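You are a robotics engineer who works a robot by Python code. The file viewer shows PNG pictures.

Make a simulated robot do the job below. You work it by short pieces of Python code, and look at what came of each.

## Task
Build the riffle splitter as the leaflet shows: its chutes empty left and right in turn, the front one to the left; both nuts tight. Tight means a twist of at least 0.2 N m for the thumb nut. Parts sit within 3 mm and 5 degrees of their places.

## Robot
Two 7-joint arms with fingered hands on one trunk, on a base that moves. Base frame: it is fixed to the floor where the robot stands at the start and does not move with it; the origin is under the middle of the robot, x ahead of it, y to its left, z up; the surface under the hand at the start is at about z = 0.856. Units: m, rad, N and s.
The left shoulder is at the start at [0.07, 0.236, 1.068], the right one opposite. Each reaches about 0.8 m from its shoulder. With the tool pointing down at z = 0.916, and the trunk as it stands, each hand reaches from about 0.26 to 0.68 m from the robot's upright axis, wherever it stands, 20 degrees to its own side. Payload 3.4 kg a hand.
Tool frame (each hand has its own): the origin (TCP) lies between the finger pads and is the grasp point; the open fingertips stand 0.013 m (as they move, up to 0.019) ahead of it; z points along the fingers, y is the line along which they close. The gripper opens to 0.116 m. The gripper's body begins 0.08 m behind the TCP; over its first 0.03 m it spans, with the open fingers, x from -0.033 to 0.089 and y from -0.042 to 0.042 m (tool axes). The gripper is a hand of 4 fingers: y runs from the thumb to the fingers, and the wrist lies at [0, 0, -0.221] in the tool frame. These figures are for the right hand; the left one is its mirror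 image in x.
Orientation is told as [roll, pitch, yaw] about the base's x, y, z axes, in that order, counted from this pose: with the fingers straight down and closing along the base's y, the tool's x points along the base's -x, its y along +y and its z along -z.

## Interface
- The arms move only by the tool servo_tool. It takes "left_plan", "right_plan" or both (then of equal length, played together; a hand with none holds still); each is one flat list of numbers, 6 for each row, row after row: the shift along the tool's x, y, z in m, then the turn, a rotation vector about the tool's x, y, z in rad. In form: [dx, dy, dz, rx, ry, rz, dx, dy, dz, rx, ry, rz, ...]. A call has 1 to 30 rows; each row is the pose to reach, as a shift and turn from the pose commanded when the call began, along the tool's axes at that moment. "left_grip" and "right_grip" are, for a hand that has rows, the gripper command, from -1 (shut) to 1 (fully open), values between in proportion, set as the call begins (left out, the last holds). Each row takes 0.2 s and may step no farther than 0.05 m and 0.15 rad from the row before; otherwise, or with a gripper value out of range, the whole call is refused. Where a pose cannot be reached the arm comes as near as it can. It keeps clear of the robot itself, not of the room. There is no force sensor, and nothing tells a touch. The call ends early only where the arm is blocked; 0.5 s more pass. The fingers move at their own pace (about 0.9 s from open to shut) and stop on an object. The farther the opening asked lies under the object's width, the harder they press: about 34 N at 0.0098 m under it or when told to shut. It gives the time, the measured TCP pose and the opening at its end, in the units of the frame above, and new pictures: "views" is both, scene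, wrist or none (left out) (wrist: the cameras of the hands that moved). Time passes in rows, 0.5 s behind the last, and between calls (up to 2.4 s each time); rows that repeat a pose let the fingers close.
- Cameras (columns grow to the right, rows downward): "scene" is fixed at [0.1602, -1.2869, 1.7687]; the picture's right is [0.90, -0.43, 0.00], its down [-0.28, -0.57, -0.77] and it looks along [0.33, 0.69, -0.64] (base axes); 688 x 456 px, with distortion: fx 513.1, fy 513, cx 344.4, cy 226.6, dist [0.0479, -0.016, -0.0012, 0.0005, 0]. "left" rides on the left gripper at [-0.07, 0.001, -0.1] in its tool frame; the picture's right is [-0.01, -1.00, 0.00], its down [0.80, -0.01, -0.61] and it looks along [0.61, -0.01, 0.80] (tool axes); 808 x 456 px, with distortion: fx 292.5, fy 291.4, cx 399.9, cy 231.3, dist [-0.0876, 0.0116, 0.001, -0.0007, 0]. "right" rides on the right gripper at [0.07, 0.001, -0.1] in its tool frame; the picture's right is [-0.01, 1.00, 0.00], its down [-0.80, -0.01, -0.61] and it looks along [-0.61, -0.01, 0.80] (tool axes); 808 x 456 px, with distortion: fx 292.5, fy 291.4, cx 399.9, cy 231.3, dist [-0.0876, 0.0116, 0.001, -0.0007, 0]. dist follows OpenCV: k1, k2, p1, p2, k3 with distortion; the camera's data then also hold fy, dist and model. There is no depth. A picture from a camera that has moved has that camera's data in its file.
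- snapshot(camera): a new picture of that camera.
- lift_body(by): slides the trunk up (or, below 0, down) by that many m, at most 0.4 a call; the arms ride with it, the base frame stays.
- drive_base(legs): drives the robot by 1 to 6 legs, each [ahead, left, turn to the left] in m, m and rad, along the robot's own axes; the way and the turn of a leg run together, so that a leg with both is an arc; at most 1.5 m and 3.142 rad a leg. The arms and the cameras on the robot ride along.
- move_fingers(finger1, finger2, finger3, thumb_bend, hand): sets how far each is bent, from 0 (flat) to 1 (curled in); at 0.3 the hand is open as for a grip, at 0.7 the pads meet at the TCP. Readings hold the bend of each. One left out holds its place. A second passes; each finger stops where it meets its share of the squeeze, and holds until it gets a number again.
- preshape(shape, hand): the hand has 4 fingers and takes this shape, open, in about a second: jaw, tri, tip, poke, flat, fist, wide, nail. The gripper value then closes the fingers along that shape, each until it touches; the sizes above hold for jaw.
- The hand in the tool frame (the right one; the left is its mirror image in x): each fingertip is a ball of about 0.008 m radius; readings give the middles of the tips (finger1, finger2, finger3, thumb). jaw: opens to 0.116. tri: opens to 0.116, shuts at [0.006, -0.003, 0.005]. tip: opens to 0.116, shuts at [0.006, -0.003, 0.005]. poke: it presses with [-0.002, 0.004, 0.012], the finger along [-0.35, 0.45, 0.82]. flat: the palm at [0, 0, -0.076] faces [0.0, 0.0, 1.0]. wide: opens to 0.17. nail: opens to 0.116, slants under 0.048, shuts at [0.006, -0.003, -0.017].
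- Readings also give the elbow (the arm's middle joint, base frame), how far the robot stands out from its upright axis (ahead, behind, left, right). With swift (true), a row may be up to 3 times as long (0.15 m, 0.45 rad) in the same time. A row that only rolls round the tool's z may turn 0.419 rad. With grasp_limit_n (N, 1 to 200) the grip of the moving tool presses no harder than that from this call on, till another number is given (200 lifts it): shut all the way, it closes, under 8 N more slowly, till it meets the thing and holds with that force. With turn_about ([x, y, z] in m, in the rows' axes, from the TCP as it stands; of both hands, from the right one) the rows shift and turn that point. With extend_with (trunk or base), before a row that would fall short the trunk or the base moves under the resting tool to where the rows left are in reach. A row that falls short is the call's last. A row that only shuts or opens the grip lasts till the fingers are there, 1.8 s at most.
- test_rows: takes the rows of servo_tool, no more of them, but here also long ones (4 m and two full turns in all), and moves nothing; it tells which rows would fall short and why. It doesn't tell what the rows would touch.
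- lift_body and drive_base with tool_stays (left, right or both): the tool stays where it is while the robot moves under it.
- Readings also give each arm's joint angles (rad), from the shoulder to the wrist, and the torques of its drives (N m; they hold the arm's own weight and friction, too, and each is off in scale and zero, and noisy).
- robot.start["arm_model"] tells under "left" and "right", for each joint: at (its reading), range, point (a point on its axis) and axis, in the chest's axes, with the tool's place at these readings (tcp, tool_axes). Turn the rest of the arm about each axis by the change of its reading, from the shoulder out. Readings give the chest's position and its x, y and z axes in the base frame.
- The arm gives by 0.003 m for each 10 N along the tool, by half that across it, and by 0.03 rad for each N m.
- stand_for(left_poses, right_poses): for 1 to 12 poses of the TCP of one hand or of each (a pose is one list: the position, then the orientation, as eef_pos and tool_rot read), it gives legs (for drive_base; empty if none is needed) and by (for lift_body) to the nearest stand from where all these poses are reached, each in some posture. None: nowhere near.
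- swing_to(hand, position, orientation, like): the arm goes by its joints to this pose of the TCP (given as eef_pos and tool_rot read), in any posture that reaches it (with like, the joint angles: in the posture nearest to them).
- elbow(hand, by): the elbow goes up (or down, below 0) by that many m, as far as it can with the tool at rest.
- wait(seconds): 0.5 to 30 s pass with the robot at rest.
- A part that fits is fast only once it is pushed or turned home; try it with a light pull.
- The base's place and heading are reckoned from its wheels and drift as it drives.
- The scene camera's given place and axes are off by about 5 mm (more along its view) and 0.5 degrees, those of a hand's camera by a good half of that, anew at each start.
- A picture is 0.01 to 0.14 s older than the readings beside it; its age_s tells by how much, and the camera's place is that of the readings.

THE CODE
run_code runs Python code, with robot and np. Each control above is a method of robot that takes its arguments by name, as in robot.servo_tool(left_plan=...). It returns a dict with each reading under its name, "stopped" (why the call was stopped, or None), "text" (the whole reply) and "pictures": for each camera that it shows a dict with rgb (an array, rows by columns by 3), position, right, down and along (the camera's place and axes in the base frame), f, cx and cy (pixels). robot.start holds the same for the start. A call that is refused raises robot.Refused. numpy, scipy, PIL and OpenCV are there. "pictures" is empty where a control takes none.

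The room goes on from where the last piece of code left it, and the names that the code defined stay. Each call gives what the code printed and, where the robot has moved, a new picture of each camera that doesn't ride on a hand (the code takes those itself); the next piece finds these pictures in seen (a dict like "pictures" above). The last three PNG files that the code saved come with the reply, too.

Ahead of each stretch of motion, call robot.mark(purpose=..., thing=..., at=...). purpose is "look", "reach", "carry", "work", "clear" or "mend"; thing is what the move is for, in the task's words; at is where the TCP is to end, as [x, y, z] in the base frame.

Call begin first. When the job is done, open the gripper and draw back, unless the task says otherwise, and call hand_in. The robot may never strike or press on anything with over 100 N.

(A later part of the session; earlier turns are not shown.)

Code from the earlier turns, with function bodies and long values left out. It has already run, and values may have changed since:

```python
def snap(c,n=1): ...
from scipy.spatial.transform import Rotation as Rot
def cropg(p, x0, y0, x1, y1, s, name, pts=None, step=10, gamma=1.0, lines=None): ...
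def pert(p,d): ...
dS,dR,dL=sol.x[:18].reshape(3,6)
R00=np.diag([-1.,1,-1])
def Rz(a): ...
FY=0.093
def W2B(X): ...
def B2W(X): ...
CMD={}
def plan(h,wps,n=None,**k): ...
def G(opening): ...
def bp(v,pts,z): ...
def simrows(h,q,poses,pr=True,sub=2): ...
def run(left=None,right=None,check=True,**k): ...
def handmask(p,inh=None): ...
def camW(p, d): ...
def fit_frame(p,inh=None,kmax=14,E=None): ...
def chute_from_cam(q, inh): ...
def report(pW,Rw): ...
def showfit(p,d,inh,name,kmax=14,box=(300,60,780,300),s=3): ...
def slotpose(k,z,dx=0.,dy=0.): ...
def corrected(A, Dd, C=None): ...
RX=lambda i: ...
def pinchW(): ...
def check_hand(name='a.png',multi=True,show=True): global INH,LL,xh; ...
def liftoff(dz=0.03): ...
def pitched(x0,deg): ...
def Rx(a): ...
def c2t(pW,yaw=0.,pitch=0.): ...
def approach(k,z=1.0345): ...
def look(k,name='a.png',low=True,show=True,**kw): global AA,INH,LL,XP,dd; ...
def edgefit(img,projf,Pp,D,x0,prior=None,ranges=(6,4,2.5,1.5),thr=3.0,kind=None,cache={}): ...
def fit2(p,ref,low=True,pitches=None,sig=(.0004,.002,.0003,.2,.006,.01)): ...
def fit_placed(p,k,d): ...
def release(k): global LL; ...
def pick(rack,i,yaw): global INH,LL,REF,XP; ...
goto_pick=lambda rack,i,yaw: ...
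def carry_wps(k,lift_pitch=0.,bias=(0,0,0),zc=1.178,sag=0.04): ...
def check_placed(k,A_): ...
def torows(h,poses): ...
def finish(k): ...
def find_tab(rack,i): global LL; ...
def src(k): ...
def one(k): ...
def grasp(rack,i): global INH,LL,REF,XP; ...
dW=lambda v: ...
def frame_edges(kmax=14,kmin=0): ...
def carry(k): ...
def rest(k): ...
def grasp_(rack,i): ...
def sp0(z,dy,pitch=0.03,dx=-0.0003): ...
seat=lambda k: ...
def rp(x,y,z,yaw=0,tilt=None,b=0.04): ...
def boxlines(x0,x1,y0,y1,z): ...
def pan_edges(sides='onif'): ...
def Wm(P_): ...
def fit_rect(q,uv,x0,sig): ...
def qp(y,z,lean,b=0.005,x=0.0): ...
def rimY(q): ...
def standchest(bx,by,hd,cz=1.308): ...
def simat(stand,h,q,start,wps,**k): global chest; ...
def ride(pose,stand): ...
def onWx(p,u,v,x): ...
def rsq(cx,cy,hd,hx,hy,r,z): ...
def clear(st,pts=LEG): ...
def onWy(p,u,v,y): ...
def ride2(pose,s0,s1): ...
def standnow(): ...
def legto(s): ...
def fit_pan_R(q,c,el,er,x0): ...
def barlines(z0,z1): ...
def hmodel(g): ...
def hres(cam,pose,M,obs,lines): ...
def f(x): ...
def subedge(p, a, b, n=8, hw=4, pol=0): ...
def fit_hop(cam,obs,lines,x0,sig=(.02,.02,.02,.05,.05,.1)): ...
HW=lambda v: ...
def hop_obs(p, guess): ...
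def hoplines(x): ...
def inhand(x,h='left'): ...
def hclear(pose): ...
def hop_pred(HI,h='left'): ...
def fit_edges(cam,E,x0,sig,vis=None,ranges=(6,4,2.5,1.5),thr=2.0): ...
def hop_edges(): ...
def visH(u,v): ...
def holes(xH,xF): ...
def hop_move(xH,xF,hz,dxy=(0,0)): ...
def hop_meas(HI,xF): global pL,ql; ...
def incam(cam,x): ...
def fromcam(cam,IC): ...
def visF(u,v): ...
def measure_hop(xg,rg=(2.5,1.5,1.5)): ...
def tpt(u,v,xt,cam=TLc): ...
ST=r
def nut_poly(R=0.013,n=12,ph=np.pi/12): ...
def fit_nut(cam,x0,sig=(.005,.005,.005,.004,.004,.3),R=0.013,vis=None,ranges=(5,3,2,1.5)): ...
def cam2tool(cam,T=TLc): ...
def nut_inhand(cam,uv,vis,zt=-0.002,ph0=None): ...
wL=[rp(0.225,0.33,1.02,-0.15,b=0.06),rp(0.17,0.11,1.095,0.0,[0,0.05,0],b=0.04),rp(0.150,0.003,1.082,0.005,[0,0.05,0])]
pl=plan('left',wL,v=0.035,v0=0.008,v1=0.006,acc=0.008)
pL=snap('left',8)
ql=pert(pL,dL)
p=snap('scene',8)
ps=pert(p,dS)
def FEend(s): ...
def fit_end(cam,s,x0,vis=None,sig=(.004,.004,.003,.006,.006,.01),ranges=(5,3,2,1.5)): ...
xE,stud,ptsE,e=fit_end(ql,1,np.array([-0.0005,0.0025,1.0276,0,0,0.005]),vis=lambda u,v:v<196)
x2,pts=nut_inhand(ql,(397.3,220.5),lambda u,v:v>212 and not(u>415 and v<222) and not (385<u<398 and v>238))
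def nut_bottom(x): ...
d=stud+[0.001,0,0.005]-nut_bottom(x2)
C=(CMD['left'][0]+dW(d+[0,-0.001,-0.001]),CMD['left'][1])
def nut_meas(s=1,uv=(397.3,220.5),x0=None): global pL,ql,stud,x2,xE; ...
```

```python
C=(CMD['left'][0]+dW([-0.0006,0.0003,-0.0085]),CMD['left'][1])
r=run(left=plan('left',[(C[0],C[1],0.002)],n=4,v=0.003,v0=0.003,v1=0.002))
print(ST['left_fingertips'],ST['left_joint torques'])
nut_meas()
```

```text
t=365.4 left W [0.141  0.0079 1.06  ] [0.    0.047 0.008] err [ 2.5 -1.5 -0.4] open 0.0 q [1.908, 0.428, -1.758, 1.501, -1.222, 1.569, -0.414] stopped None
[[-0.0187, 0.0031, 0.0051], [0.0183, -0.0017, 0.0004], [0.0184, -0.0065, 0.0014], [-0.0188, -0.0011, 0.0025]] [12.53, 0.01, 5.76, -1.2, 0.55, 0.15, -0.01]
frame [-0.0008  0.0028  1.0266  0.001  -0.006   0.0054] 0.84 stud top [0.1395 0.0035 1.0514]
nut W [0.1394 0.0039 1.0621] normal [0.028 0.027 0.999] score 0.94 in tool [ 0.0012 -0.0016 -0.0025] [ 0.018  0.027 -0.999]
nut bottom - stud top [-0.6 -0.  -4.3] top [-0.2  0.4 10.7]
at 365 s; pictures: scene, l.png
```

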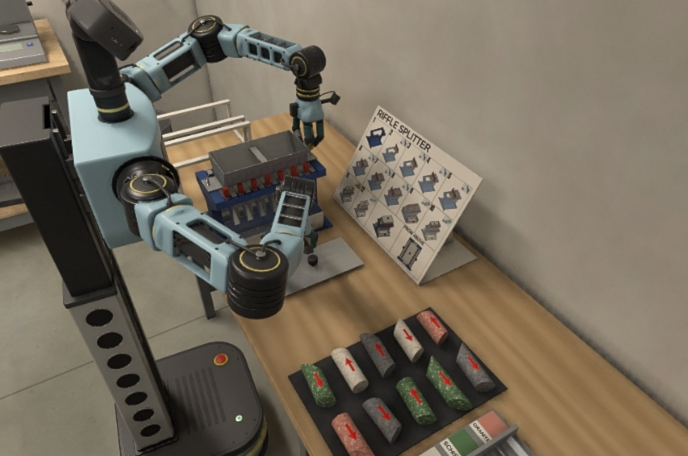

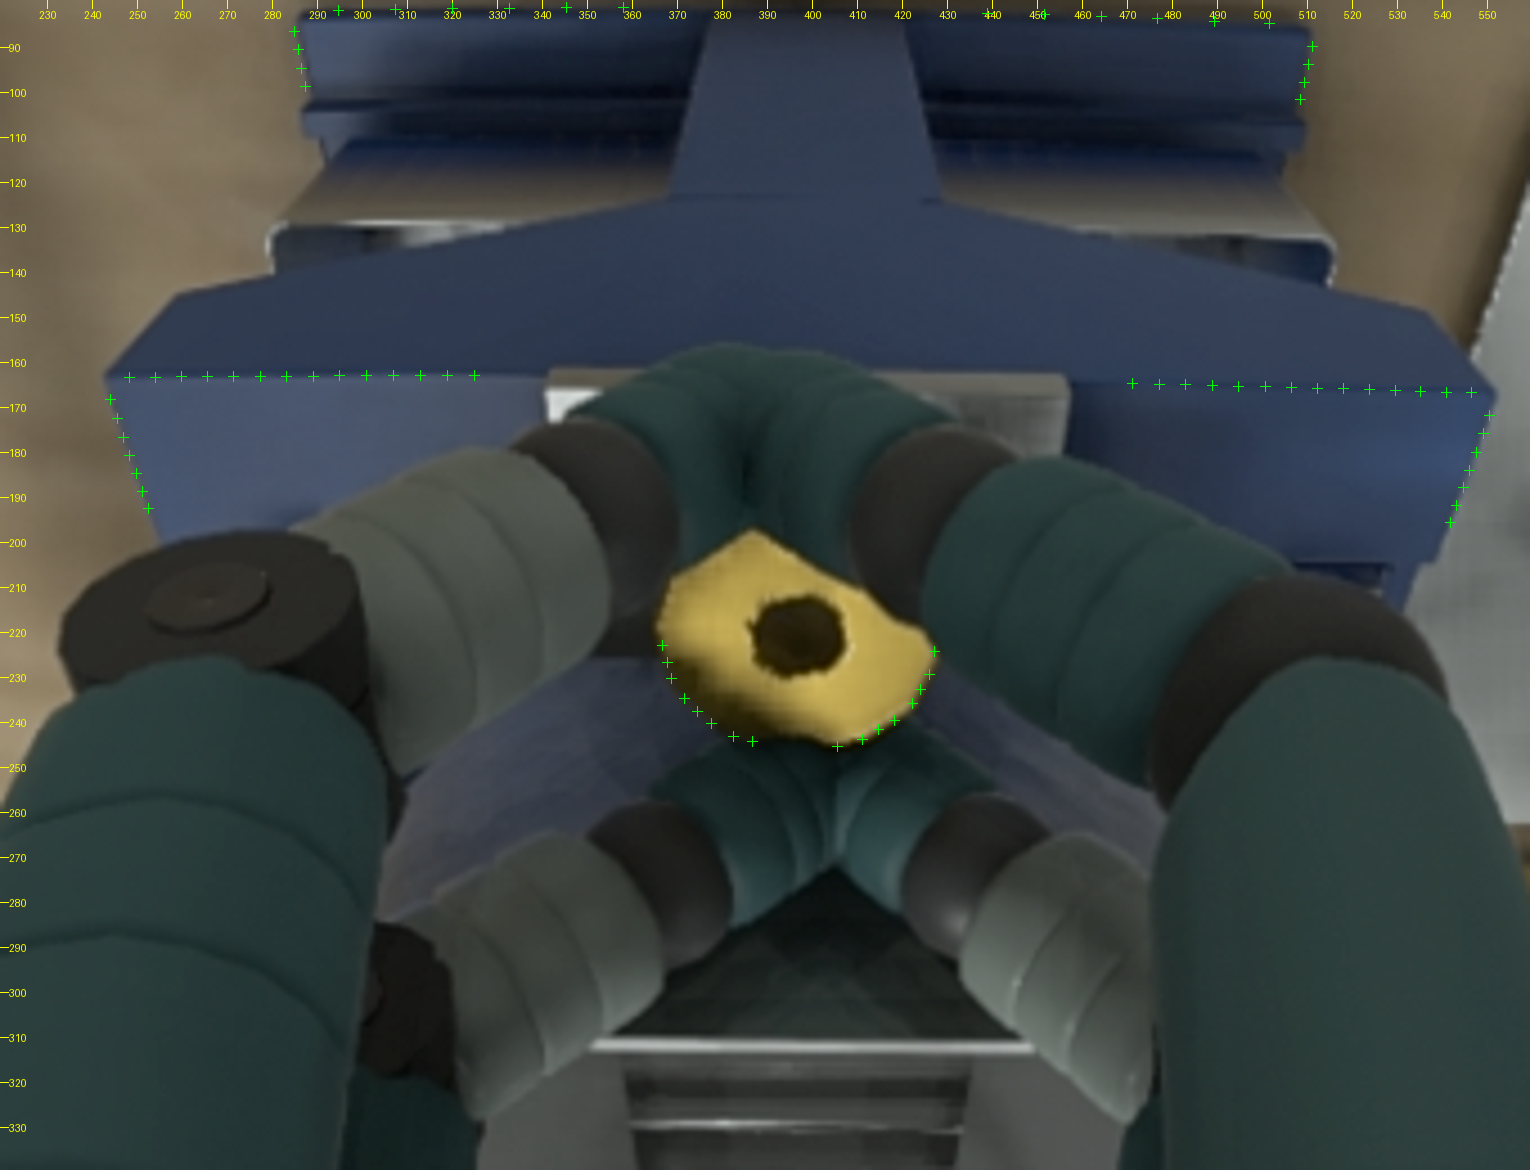

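```python
C=(CMD['left'][0]+dW([0.0,0.0,-0.005]),CMD['left'][1])
r=run(left=plan('left',[(C[0],C[1],0.002)],n=2,v=0.003,v0=0.003,v1=0.002))
print(ST['left_fingertips'],ST['left_joint torques'])
nut_meas()
```

```text
t=366.2 left W [0.14   0.0078 1.0536] [0.    0.049 0.008] err [ 1.5 -1.6 -1.8] open 0.0 q [1.901, 0.429, -1.761, 1.506, -1.227, 1.56, -0.412] stopped None
[[-0.0187, 0.0031, 0.0051], [0.0183, -0.0017, 0.0004], [0.0184, -0.0065, 0.0014], [-0.0188, -0.0011, 0.0025]] [12.33, -0.3, 5.66, -0.98, 0.3, 0.07, 0.03]
frame [-0.0007  0.0024  1.0253  0.0001 -0.0054  0.0039] 0.85 stud top [0.1397 0.003  1.0501]
nut W [0.139  0.0035 1.0557] normal [-0.005  0.059  0.998] score 0.9 in tool [ 0.0018 -0.0015 -0.0022] [ 0.052  0.061 -0.997]
nut bottom - stud top [-0.6 -0.3 -9.3] top [-0.7  0.6  5.6]
at 366 s; pictures: scene, l.png
```

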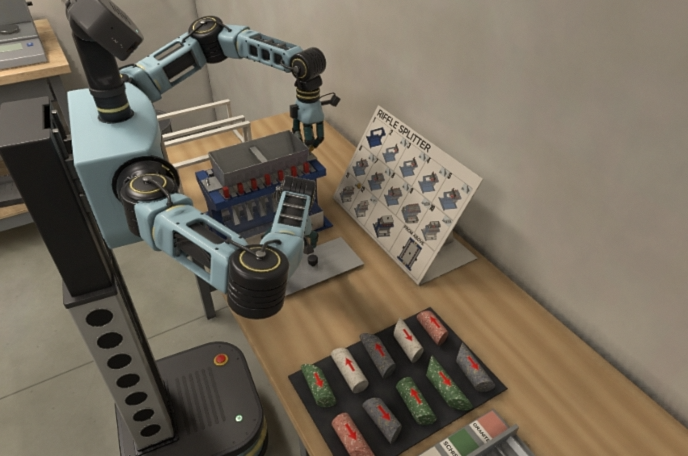

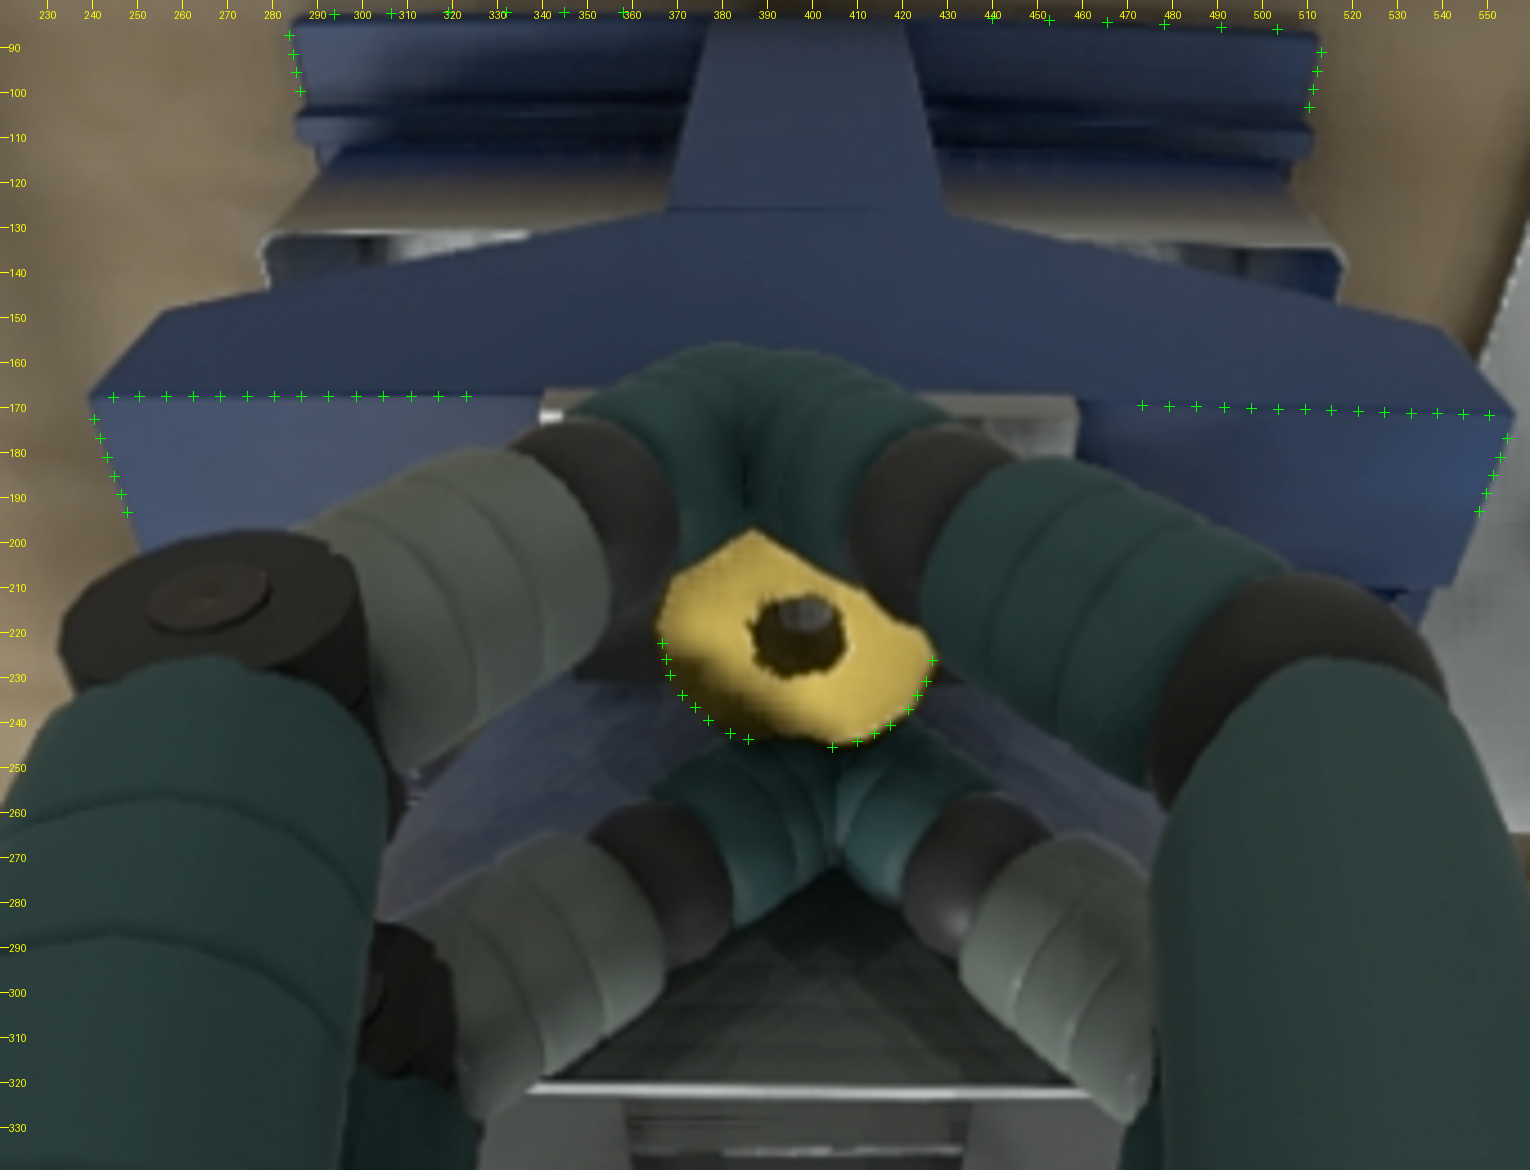

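```python
C=corrected((x2[:3]-[0,0,0.005],np.eye(3)),(x2[:3]-[0,0,0.011],Rot.from_rotvec([0,0.03,0]).as_matrix()),CMD['left'])
r=run(left=plan('left',[(C[0],C[1],0.002)],n=3,v=0.003,v0=0.003,v1=0.002))
print(ST['left_fingertips'],ST['left_joint torques'])
nut_meas()
```

```text
t=367.4 left W [0.1402 0.008  1.0485] [-0.001  0.08   0.01 ] err [ 1.6 -1.4 -0.9] open 0.0 q [1.881, 0.421, -1.761, 1.477, -1.211, 1.569, -0.431] stopped None
[[-0.0187, 0.0031, 0.0051], [0.0187, -0.0014, -0.0012], [0.0184, -0.0065, 0.0014], [-0.0197, 0.0003, 0.0017]] [10.98, -0.71, 4.69, -0.72, 0.52, 0.23, -0.01]
frame [-0.0007  0.0034  1.0262  0.     -0.0083  0.0038] 0.86 stud top [0.1396 0.004  1.0514]
nut W [0.1413 0.0046 1.0548] normal [-0.037  0.069  0.997] score 0.83 in tool [-0.0003 -0.0013 -0.0054] [ 0.114  0.068 -0.991]
nut bottom - stud top [  2.2  -0.4 -11.6] top [1.7 0.6 3.4]
at 367 s; pictures: scene, l.png
```

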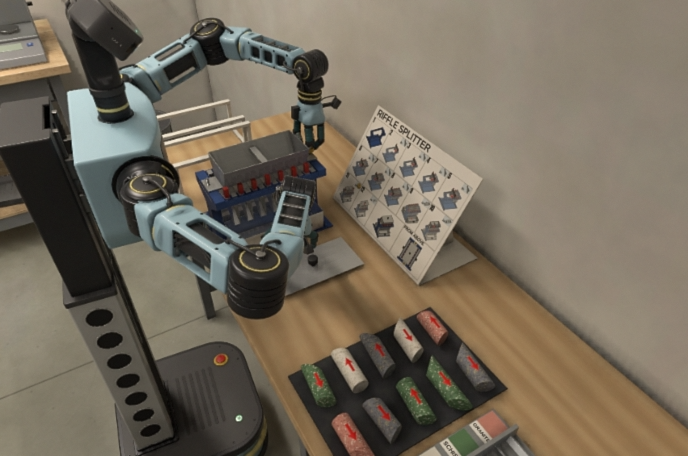

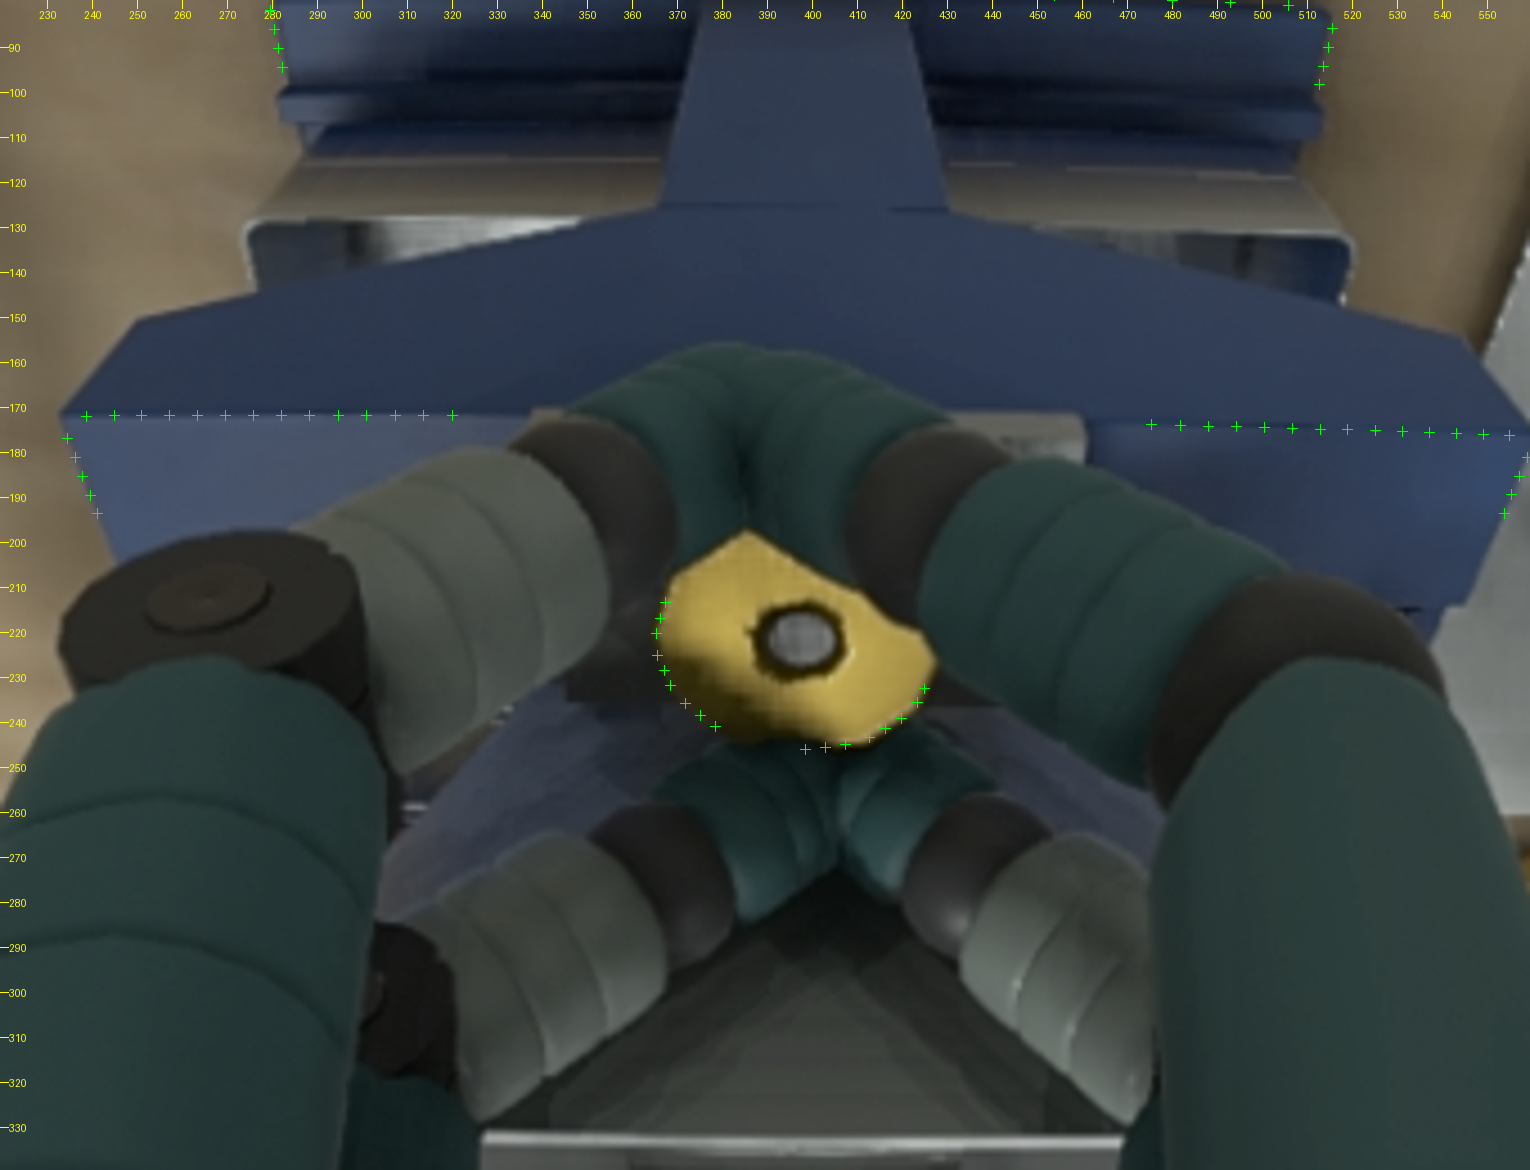

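```python
r=run(left=[CMD['left']],left_grip=G(0.034))
print(ST['left_fingertips'],ST['left_joint torques'])
pL=snap('left',8); ql=pert(pL,dL)
xE,stud,ptsE,e=fit_end(ql,1,xE,vis=lambda u,v:v<196 and not(270<u<520 and v>150))
cropg(ql,300,140,490,300,7,'l.png',step=10,gamma=0.8)
```

```text
t=368.5 left W [0.1411 0.0064 1.0474] [-0.001  0.08   0.01 ] err [ 2.4 -2.9 -2. ] open 0.0383 q [1.88, 0.421, -1.763, 1.477, -1.213, 1.567, -0.431] stopped None
[[-0.0191, 0.0251, 0.0049], [0.0185, 0.0319, 0.0056], [0.0193, -0.0281, 0.005], [-0.0192, -0.0257, 0.0038]] [13.31, -0.06, 5.77, -1.39, 0.24, 0.14, 0.01]
frame [-0.0001  0.0023  1.027  -0.0011 -0.0058  0.0042] 0.91 stud top [0.1403 0.0029 1.0518]
at 368 s; pictures: scene, l.png
```

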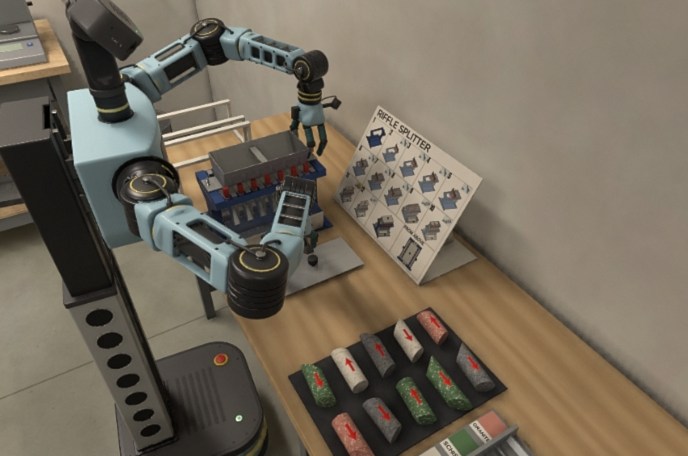

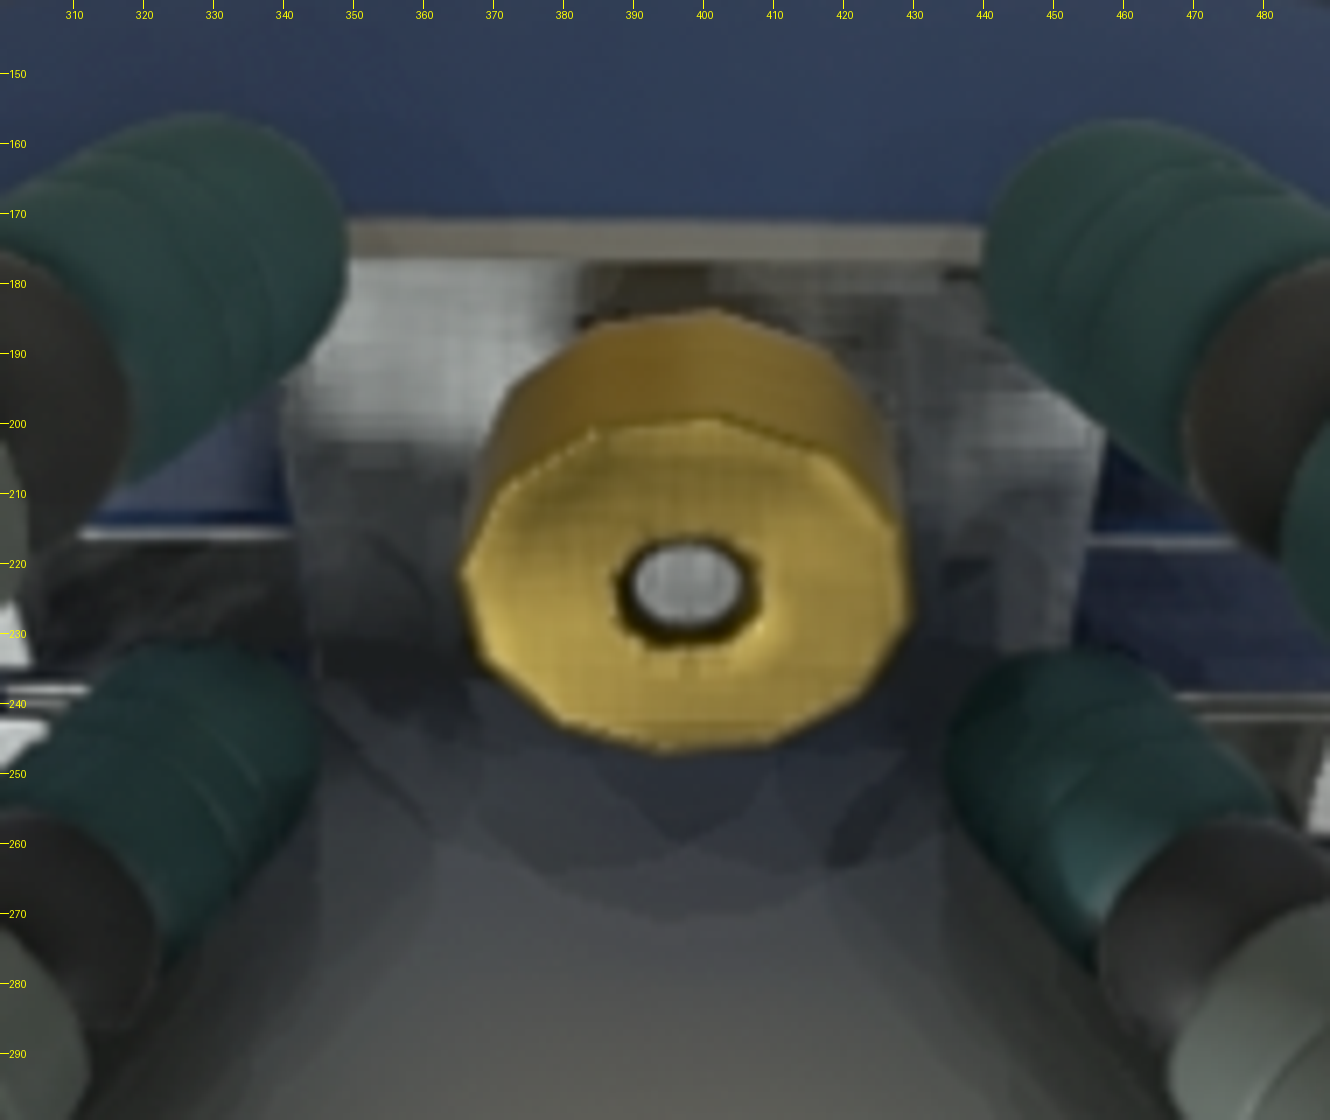

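```python
def fingers(o,ob=None):
    out=[]
    for xs in(0.019,-0.019):
        yt=o/2+0.008
        for s in(1,-1):
            J=np.array([[xs,s*yt,0.005],[xs,s*(yt+0.008-0.19*(yt-0.025)),-0.016],[xs,s*(0.044+0.4*(yt-0.025)),-0.047],[xs,s*0.028,-0.085]]); rr=[0.008,0.009,0.012,0.012]
            for i in range(3):
                for t in np.linspace(0,1,8): out.append(np.r_[J[i]*(1-t)+J[i+1]*t,rr[i]*(1-t)+rr[i+1]*t])
    return np.array(out)
OB={'wall':([-0.2,-0.058,1.027],[0.1127,0.058,1.086]),'block':([0.12,-0.078,0.99],[0.1505,0.078,1.027]),'ear':([0.11,-0.028,1.0],[0.151,0.028,1.032]),'tabL':([0.11,0.058,1.0],[0.123,0.072,1.0525])}
def Rst(th,lam): return Rot.from_rotvec([0,0,th]).as_matrix()@Rot.from_rotvec([0,lam,0]).as_matrix()@R00
def fclear(th,lam,zc,o,off=np.array([0.019,0,0.005]),piv=(0.1405,0)):
    F=fingers(o); X=(F[:,:3]-off)@Rst(th,lam).T+[piv[0],piv[1],zc]
    return {k:(np.linalg.norm(np.maximum(0,np.maximum(np.array(a)-X,X-np.array(b))),axis=1)-F[:,3]).min() for k,(a,b) in OB.items()}
for zc in(1.047,1.042):
  for o in(0.032,0.021):
    for lam in(0.1,0.15,0.2,0.25,0.3,0.35,0.45):
        th=0
        while min(fclear(th+0.01,lam,zc,o).values())>0.0015 and th<1.2: th+=0.01
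        c=fclear(th+0.01,lam,zc,o); print(zc,o,lam,round(th,2),min(c,key=c.get),end=' | ')
    print()
x2,sc,e,pts=fit_nut(ql,np.r_[stud+[0,0,0.0007],0,0,0.15],sig=(.0005,.0005,.003,.005,.005,.4),R=0.013); print(x2.round(4),sc)
```

```text
1.047 0.032 0.1 0.5 wall | 1.047 0.032 0.15 0.55 wall | 1.047 0.032 0.2 0.59 wall | 1.047 0.032 0.25 0.63 wall | 1.047 0.032 0.3 0.66 block | 1.047 0.032 0.35 0.58 block | 1.047 0.032 0.45 0.49 block | 
1.047 0.021 0.1 0.54 wall | 1.047 0.021 0.15 0.59 wall | 1.047 0.021 0.2 0.64 wall | 1.047 0.021 0.25 0.68 wall | 1.047 0.021 0.3 0.72 wall | 1.047 0.021 0.35 0.67 block | 1.047 0.021 0.45 0.56 block | 
1.042 0.032 0.1 0.47 wall | 1.042 0.032 0.15 0.53 wall | 1.042 0.032 0.2 0.57 wall | 1.042 0.032 0.25 0.57 block | 1.042 0.032 0.3 0.54 block | 1.042 0.032 0.35 0.51 block | 1.042 0.032 0.45 0.47 block | 
1.042 0.021 0.1 0.51 wall | 1.042 0.021 0.15 0.56 wall | 1.042 0.021 0.2 0.61 wall | 1.042 0.021 0.25 0.66 wall | 1.042 0.021 0.3 0.62 block | 1.042 0.021 0.35 0.59 block | 1.042 0.021 0.45 0.55 block | 
[ 0.1413  0.0029  1.0538 -0.0033  0.0009  0.1454] 0.9349721503678461
at 368 s; pictures: none, as the robot has not moved
```

```python
OFFL=np.array([0.019,0,0.005])
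def stL(th,lam,piv): 
    R=Rz(FY)@Rst(th,lam); return (W2B(piv)-R@OFFL,R,0.002)
PIV=np.array([0.140-0.002,0.003+0.002,1.0475+0.0015]); LAM=0.2
robot.mark(purpose='work',thing='thumb nut',at=list(map(float,stL(0,LAM,PIV)[0])))
pl=plan('left',[stL(0.1,LAM,PIV),stL(0.32,LAM,PIV),stL(0.53,LAM,PIV)],v=0.02,w=0.14,v0=0.008,v1=0.008); print(len(pl)); simrows('left',ST['left_joint angles'],pl)
r=run(left=pl,left_grip=G(0.034))
def look_nut(s=1,ph=None):
    global pL,ql
    pL=snap('left',6); ql=pert(pL,dL); Pt,Rt=cam2tool(ql)
    print('pair mid',B2W(Pt+Rt@OFFL).round(4),'tips',ST['left_fingertips'])
    cropg(ql,300,150,490,310,6,'l.png',step=10,gamma=0.8)
look_nut()
cropg(ql,0,0,808,456,1.8,'l2.png',step=50,gamma=0.8)
```

```text
5
[ 1.86  0.44 -1.78  1.36 -1.1   1.56 -0.05] maxerr 0.0 0.0 elbow [0.32 0.33 0.07]
t=370.1 left W [0.1554 0.0126 1.0496] [0.    0.2   0.533] err [ 0.5 -2.3 -0.5] open 0.0345 q [1.852, 0.431, -1.766, 1.344, -1.107, 1.564, -0.051] stopped None
pair mid [0.1391 0.0012 1.0492] tips [[-0.0191, 0.0251, 0.0049], [0.0195, 0.0261, 0.0053], [0.0195, -0.0255, 0.0048], [-0.019, -0.0249, 0.0049]]
at 370 s; pictures: scene, l.png, l2.png
```

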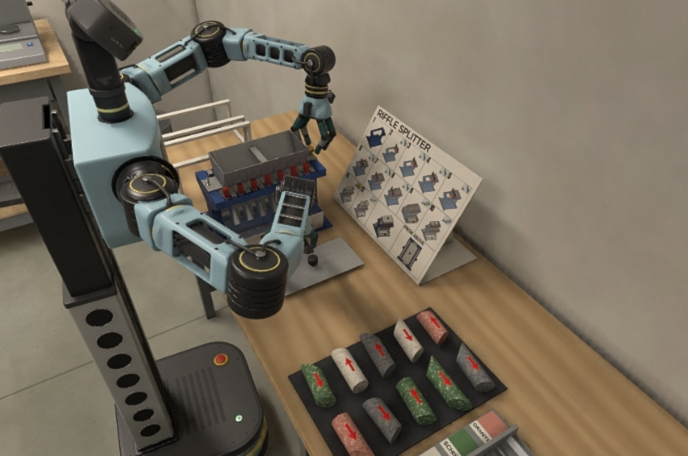

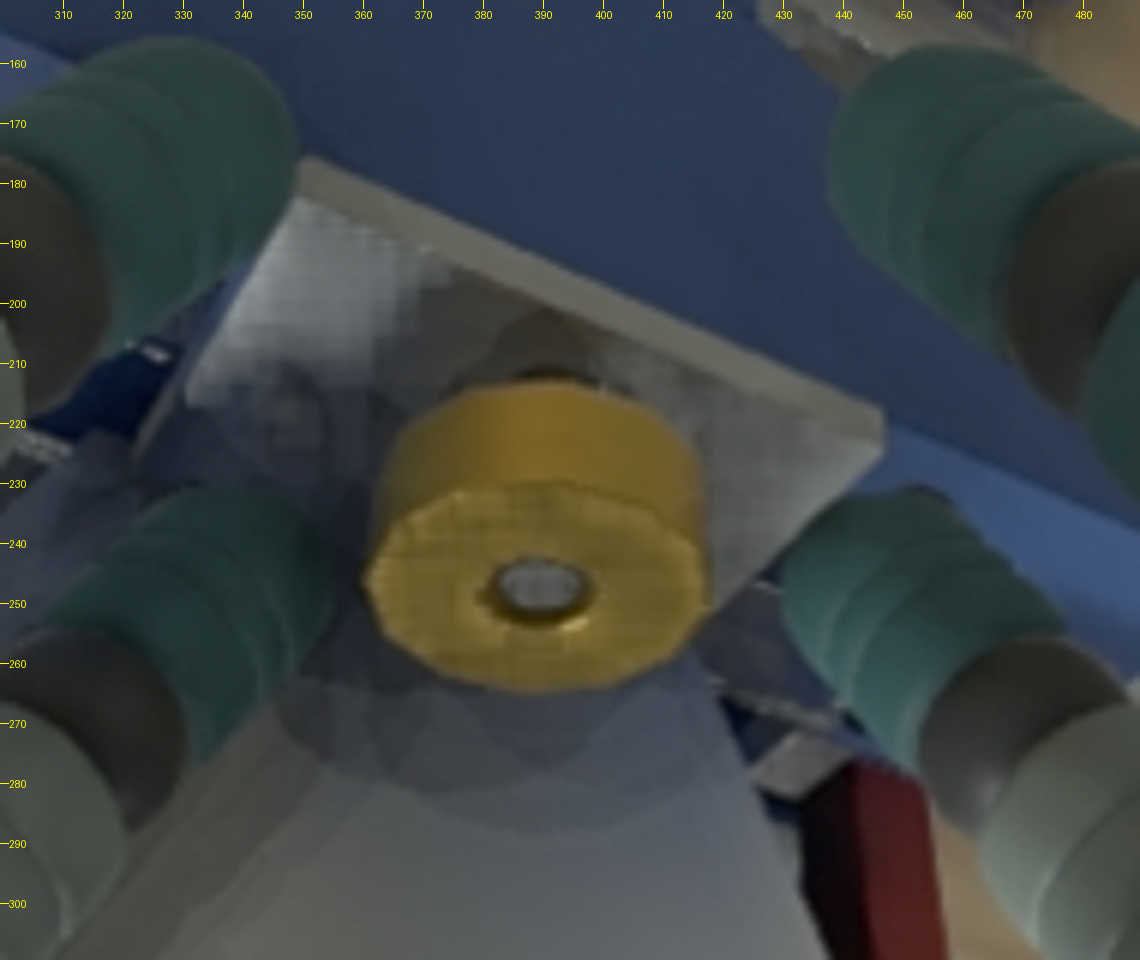

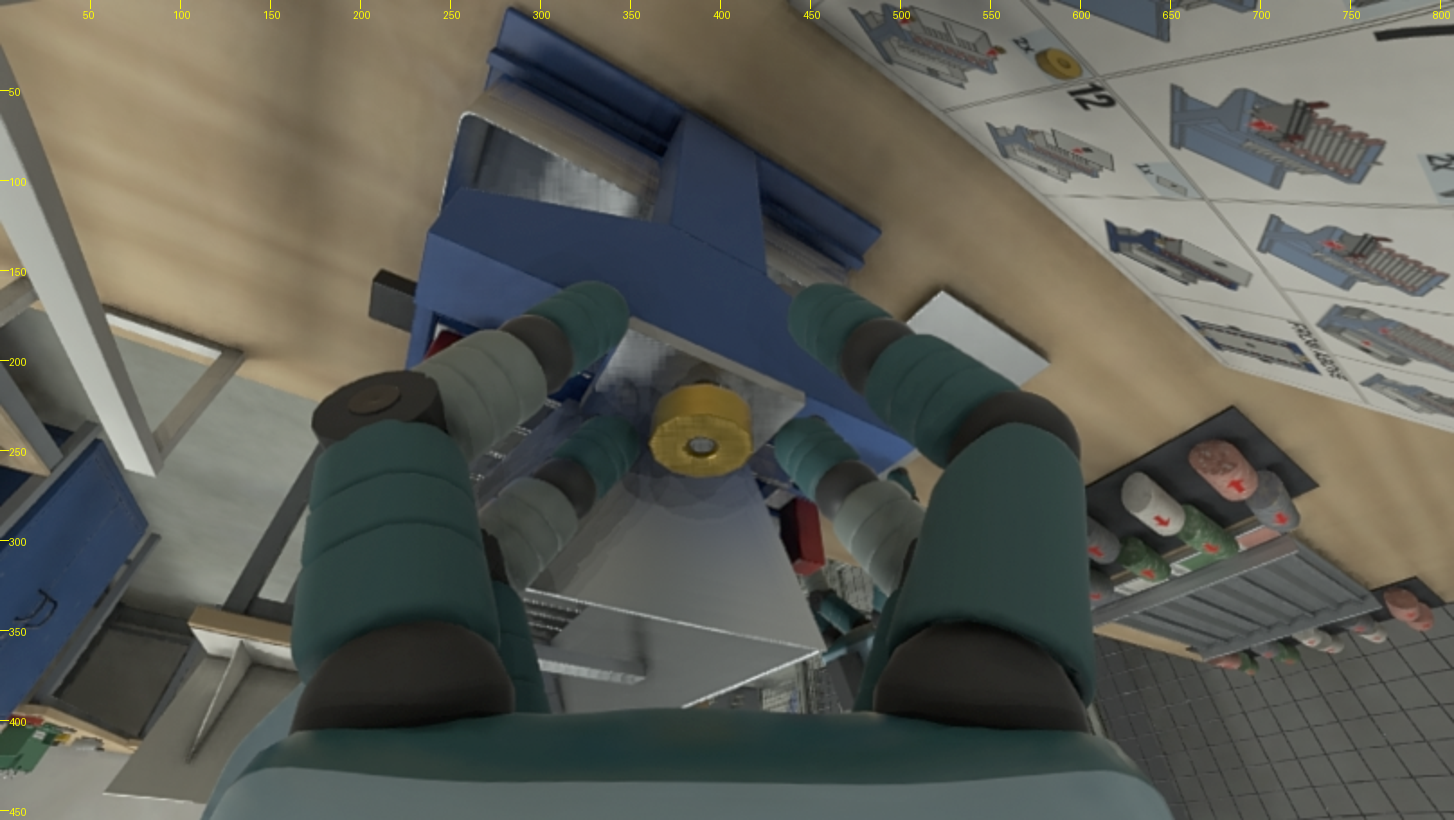

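```python
PIV=PIV+[0.001,0.0015,-0.0015]
p0=stL(0.53,LAM,PIV)[:2]
rows=[p0]*5+[stL(t,LAM,PIV+[0,0,-0.001])[:2] for t in np.linspace(0.53,-0.53,9)[1:]]
simrows('left',ST['left_joint angles'],rows)
r=run(left=rows,left_grip=G(0.018))
print(ST['left_joint torques'])
look_nut()
```

```text
[ 1.81  0.24 -1.73  1.18 -1.22  1.74 -1.07] maxerr 0.0 0.0 elbow [0.33 0.27 0.06]
t=373.2 left W [ 0.1566 -0.0048  1.0473] [-0.001  0.201 -0.53 ] err [ 0.7 -1.4 -0.3] open 0.0178 q [1.824, 0.222, -1.747, 1.159, -1.203, 1.738, -1.073] stopped None
[13.15, -0.63, 5.43, -1.28, 0.35, -0.28, 0.05]
pair mid [0.14   0.0042 1.0458] tips [[-0.0187, 0.0172, 0.0041], [0.0194, 0.0181, 0.0048], [0.0189, -0.0193, 0.0049], [-0.0194, -0.0171, 0.0058]]
at 373 s; pictures: scene, l.png
```

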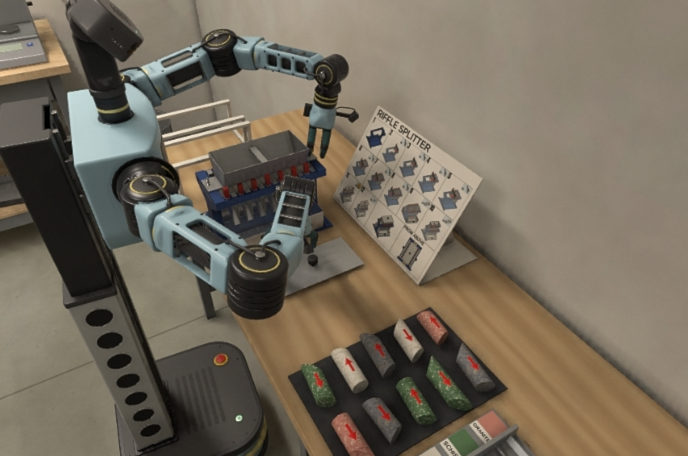

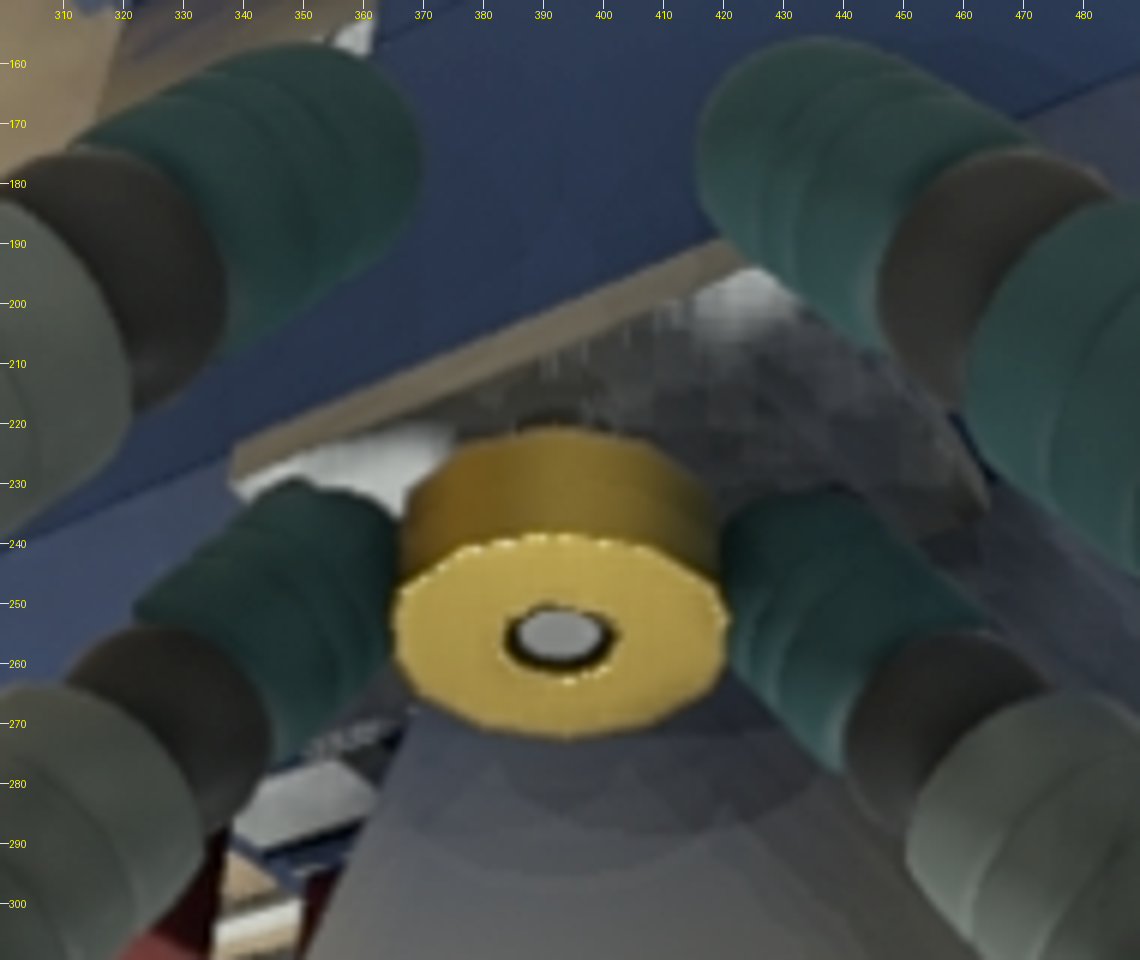

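```python
def nut_depth(cam,axis,s=1,show=True):
    # nut top (12-gon) and stud tip (circle), both level and on one axis: how far the stud stands out
    best=None
    for ph in np.arange(0,np.pi/6,0.13):
        r=fit_nut(cam,np.r_[axis,0,0,ph],sig=(.002,.002,.002,.002,.002,.3),ranges=(4,2.5,1.5,1.5))
        if best is None or r[1]>best[1]: best=r
    return best
ql_s1=ql
OF3=np.array([0.019,-0.0253,0.005])
AX=np.array([0.140-0.0005,0.003+0.001]); ZT=1.0525
def tipL(phi,rho,z,lam=LAM,th=0.0):
    R=Rz(FY)@Rst(th,lam); return (W2B([AX[0]+rho*np.cos(phi),AX[1]+rho*np.sin(phi),z])-R@OF3,R,0.004)
C=CMD['left']
pl=[C,C]+plan('left',[stL(-0.35,LAM,PIV+[0,0,0.016]),tipL(-np.pi/2,0.0115,ZT+0.013),tipL(-np.pi/2,0.0115,ZT+0.0065)],v=0.02,v0=0.008,v1=0.004); print(len(pl))
r=run(left=pl,left_grip=G(0.034))
look_nut(); Pt,Rt=cam2tool(ql); print('tip3',B2W(Pt+Rt@np.array(ST['left_fingertips'][2])).round(4),ST['left_joint torques'])
```

```text
7
t=375.6 left W [0.1601 0.0151 1.0594] [-0.001  0.202  0.003] err [ 1.  -2.7 -0.7] open 0.0331 q [1.848, 0.344, -1.745, 1.225, -1.133, 1.698, -0.59] stopped None
pair mid [0.1397 0.0147 1.0591] tips [[-0.0194, 0.0251, 0.005], [0.0191, 0.025, 0.0052], [0.0191, -0.0249, 0.0053], [-0.0193, -0.0257, 0.0053]]
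tip3 [ 0.1395 -0.0102  1.0588] [13.7, 0.66, 5.32, -1.3, 0.1, 0.02, 0.04]
at 376 s; pictures: scene, l.png
```

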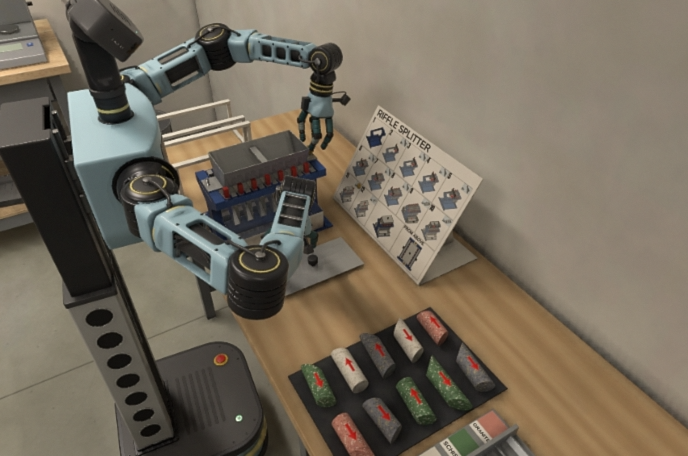

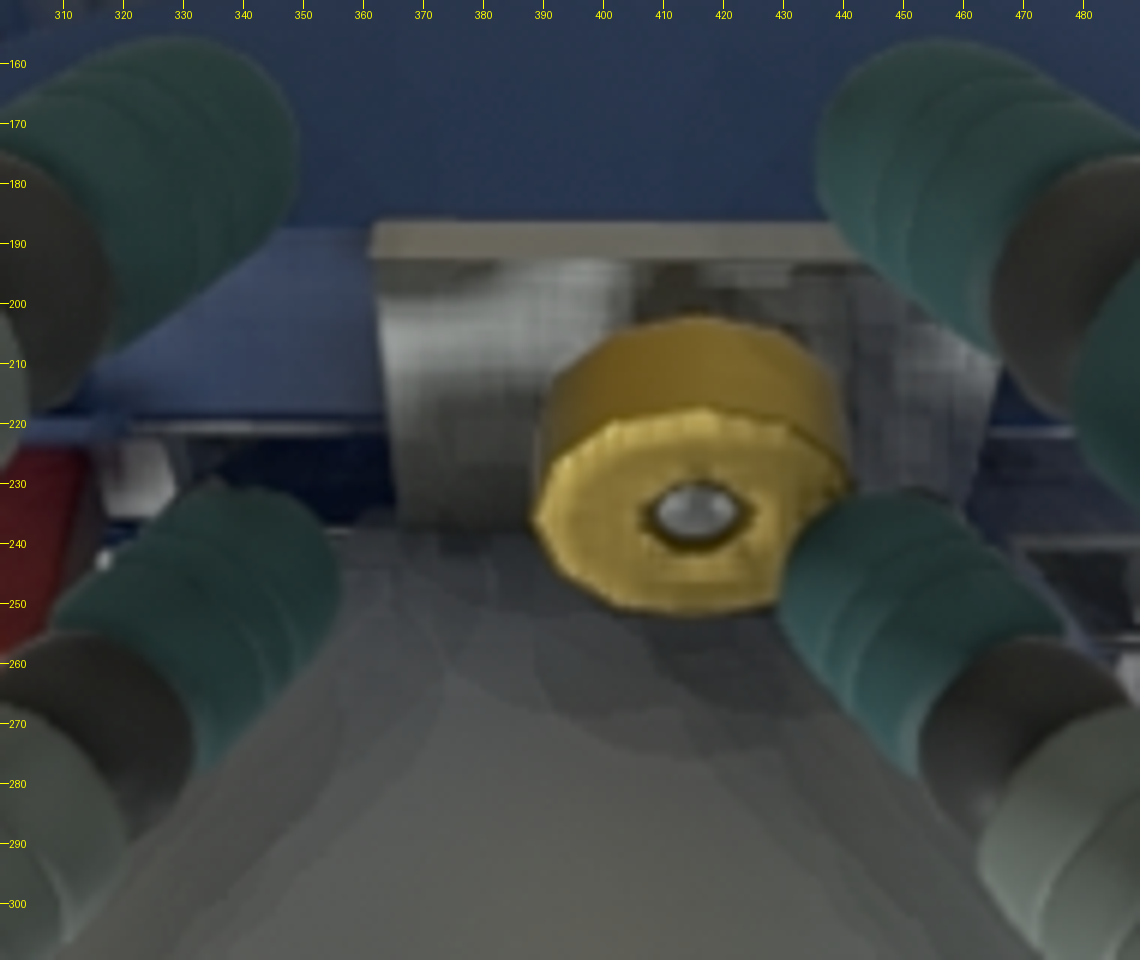

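```python
ql_a=ql
AX=np.array([0.140,0.0058])
def orbit(phi0,turns,rho,z0,pitch=0.00125,n=14,f=None):
    f=f or tipL; N=int(round(n*turns))
    return [f(phi0-2*np.pi*k/n,rho,z0-pitch*k/n)[:2] for k in range(1,N+1)]
rows=[tipL(-np.pi/2,0.0115,ZT+0.0048)[:2]]+orbit(-np.pi/2,1,0.0118,ZT+0.0048)
r=run(left=rows)
look_nut(); Pt,Rt=cam2tool(ql); print('tip3',B2W(Pt+Rt@np.array(ST['left_fingertips'][2])).round(4),ST['left_joint torques'])
```

```text
t=379.1 left W [0.1609 0.0176 1.0586] [-0.002  0.199  0.002] err [ 1.3 -1.7  1.4] open 0.0323 q [1.841, 0.347, -1.735, 1.222, -1.145, 1.703, -0.593] stopped None
pair mid [0.1424 0.0169 1.0586] tips [[-0.0194, 0.0251, 0.005], [0.0191, 0.025, 0.0052], [0.0186, -0.0199, 0.0031], [-0.0193, -0.0257, 0.0053]]
tip3 [ 0.1432 -0.003   1.0603] [9.84, -1.5, 4.0, -0.29, 0.43, -0.65, 0.06]
at 379 s; pictures: scene, l.png
```

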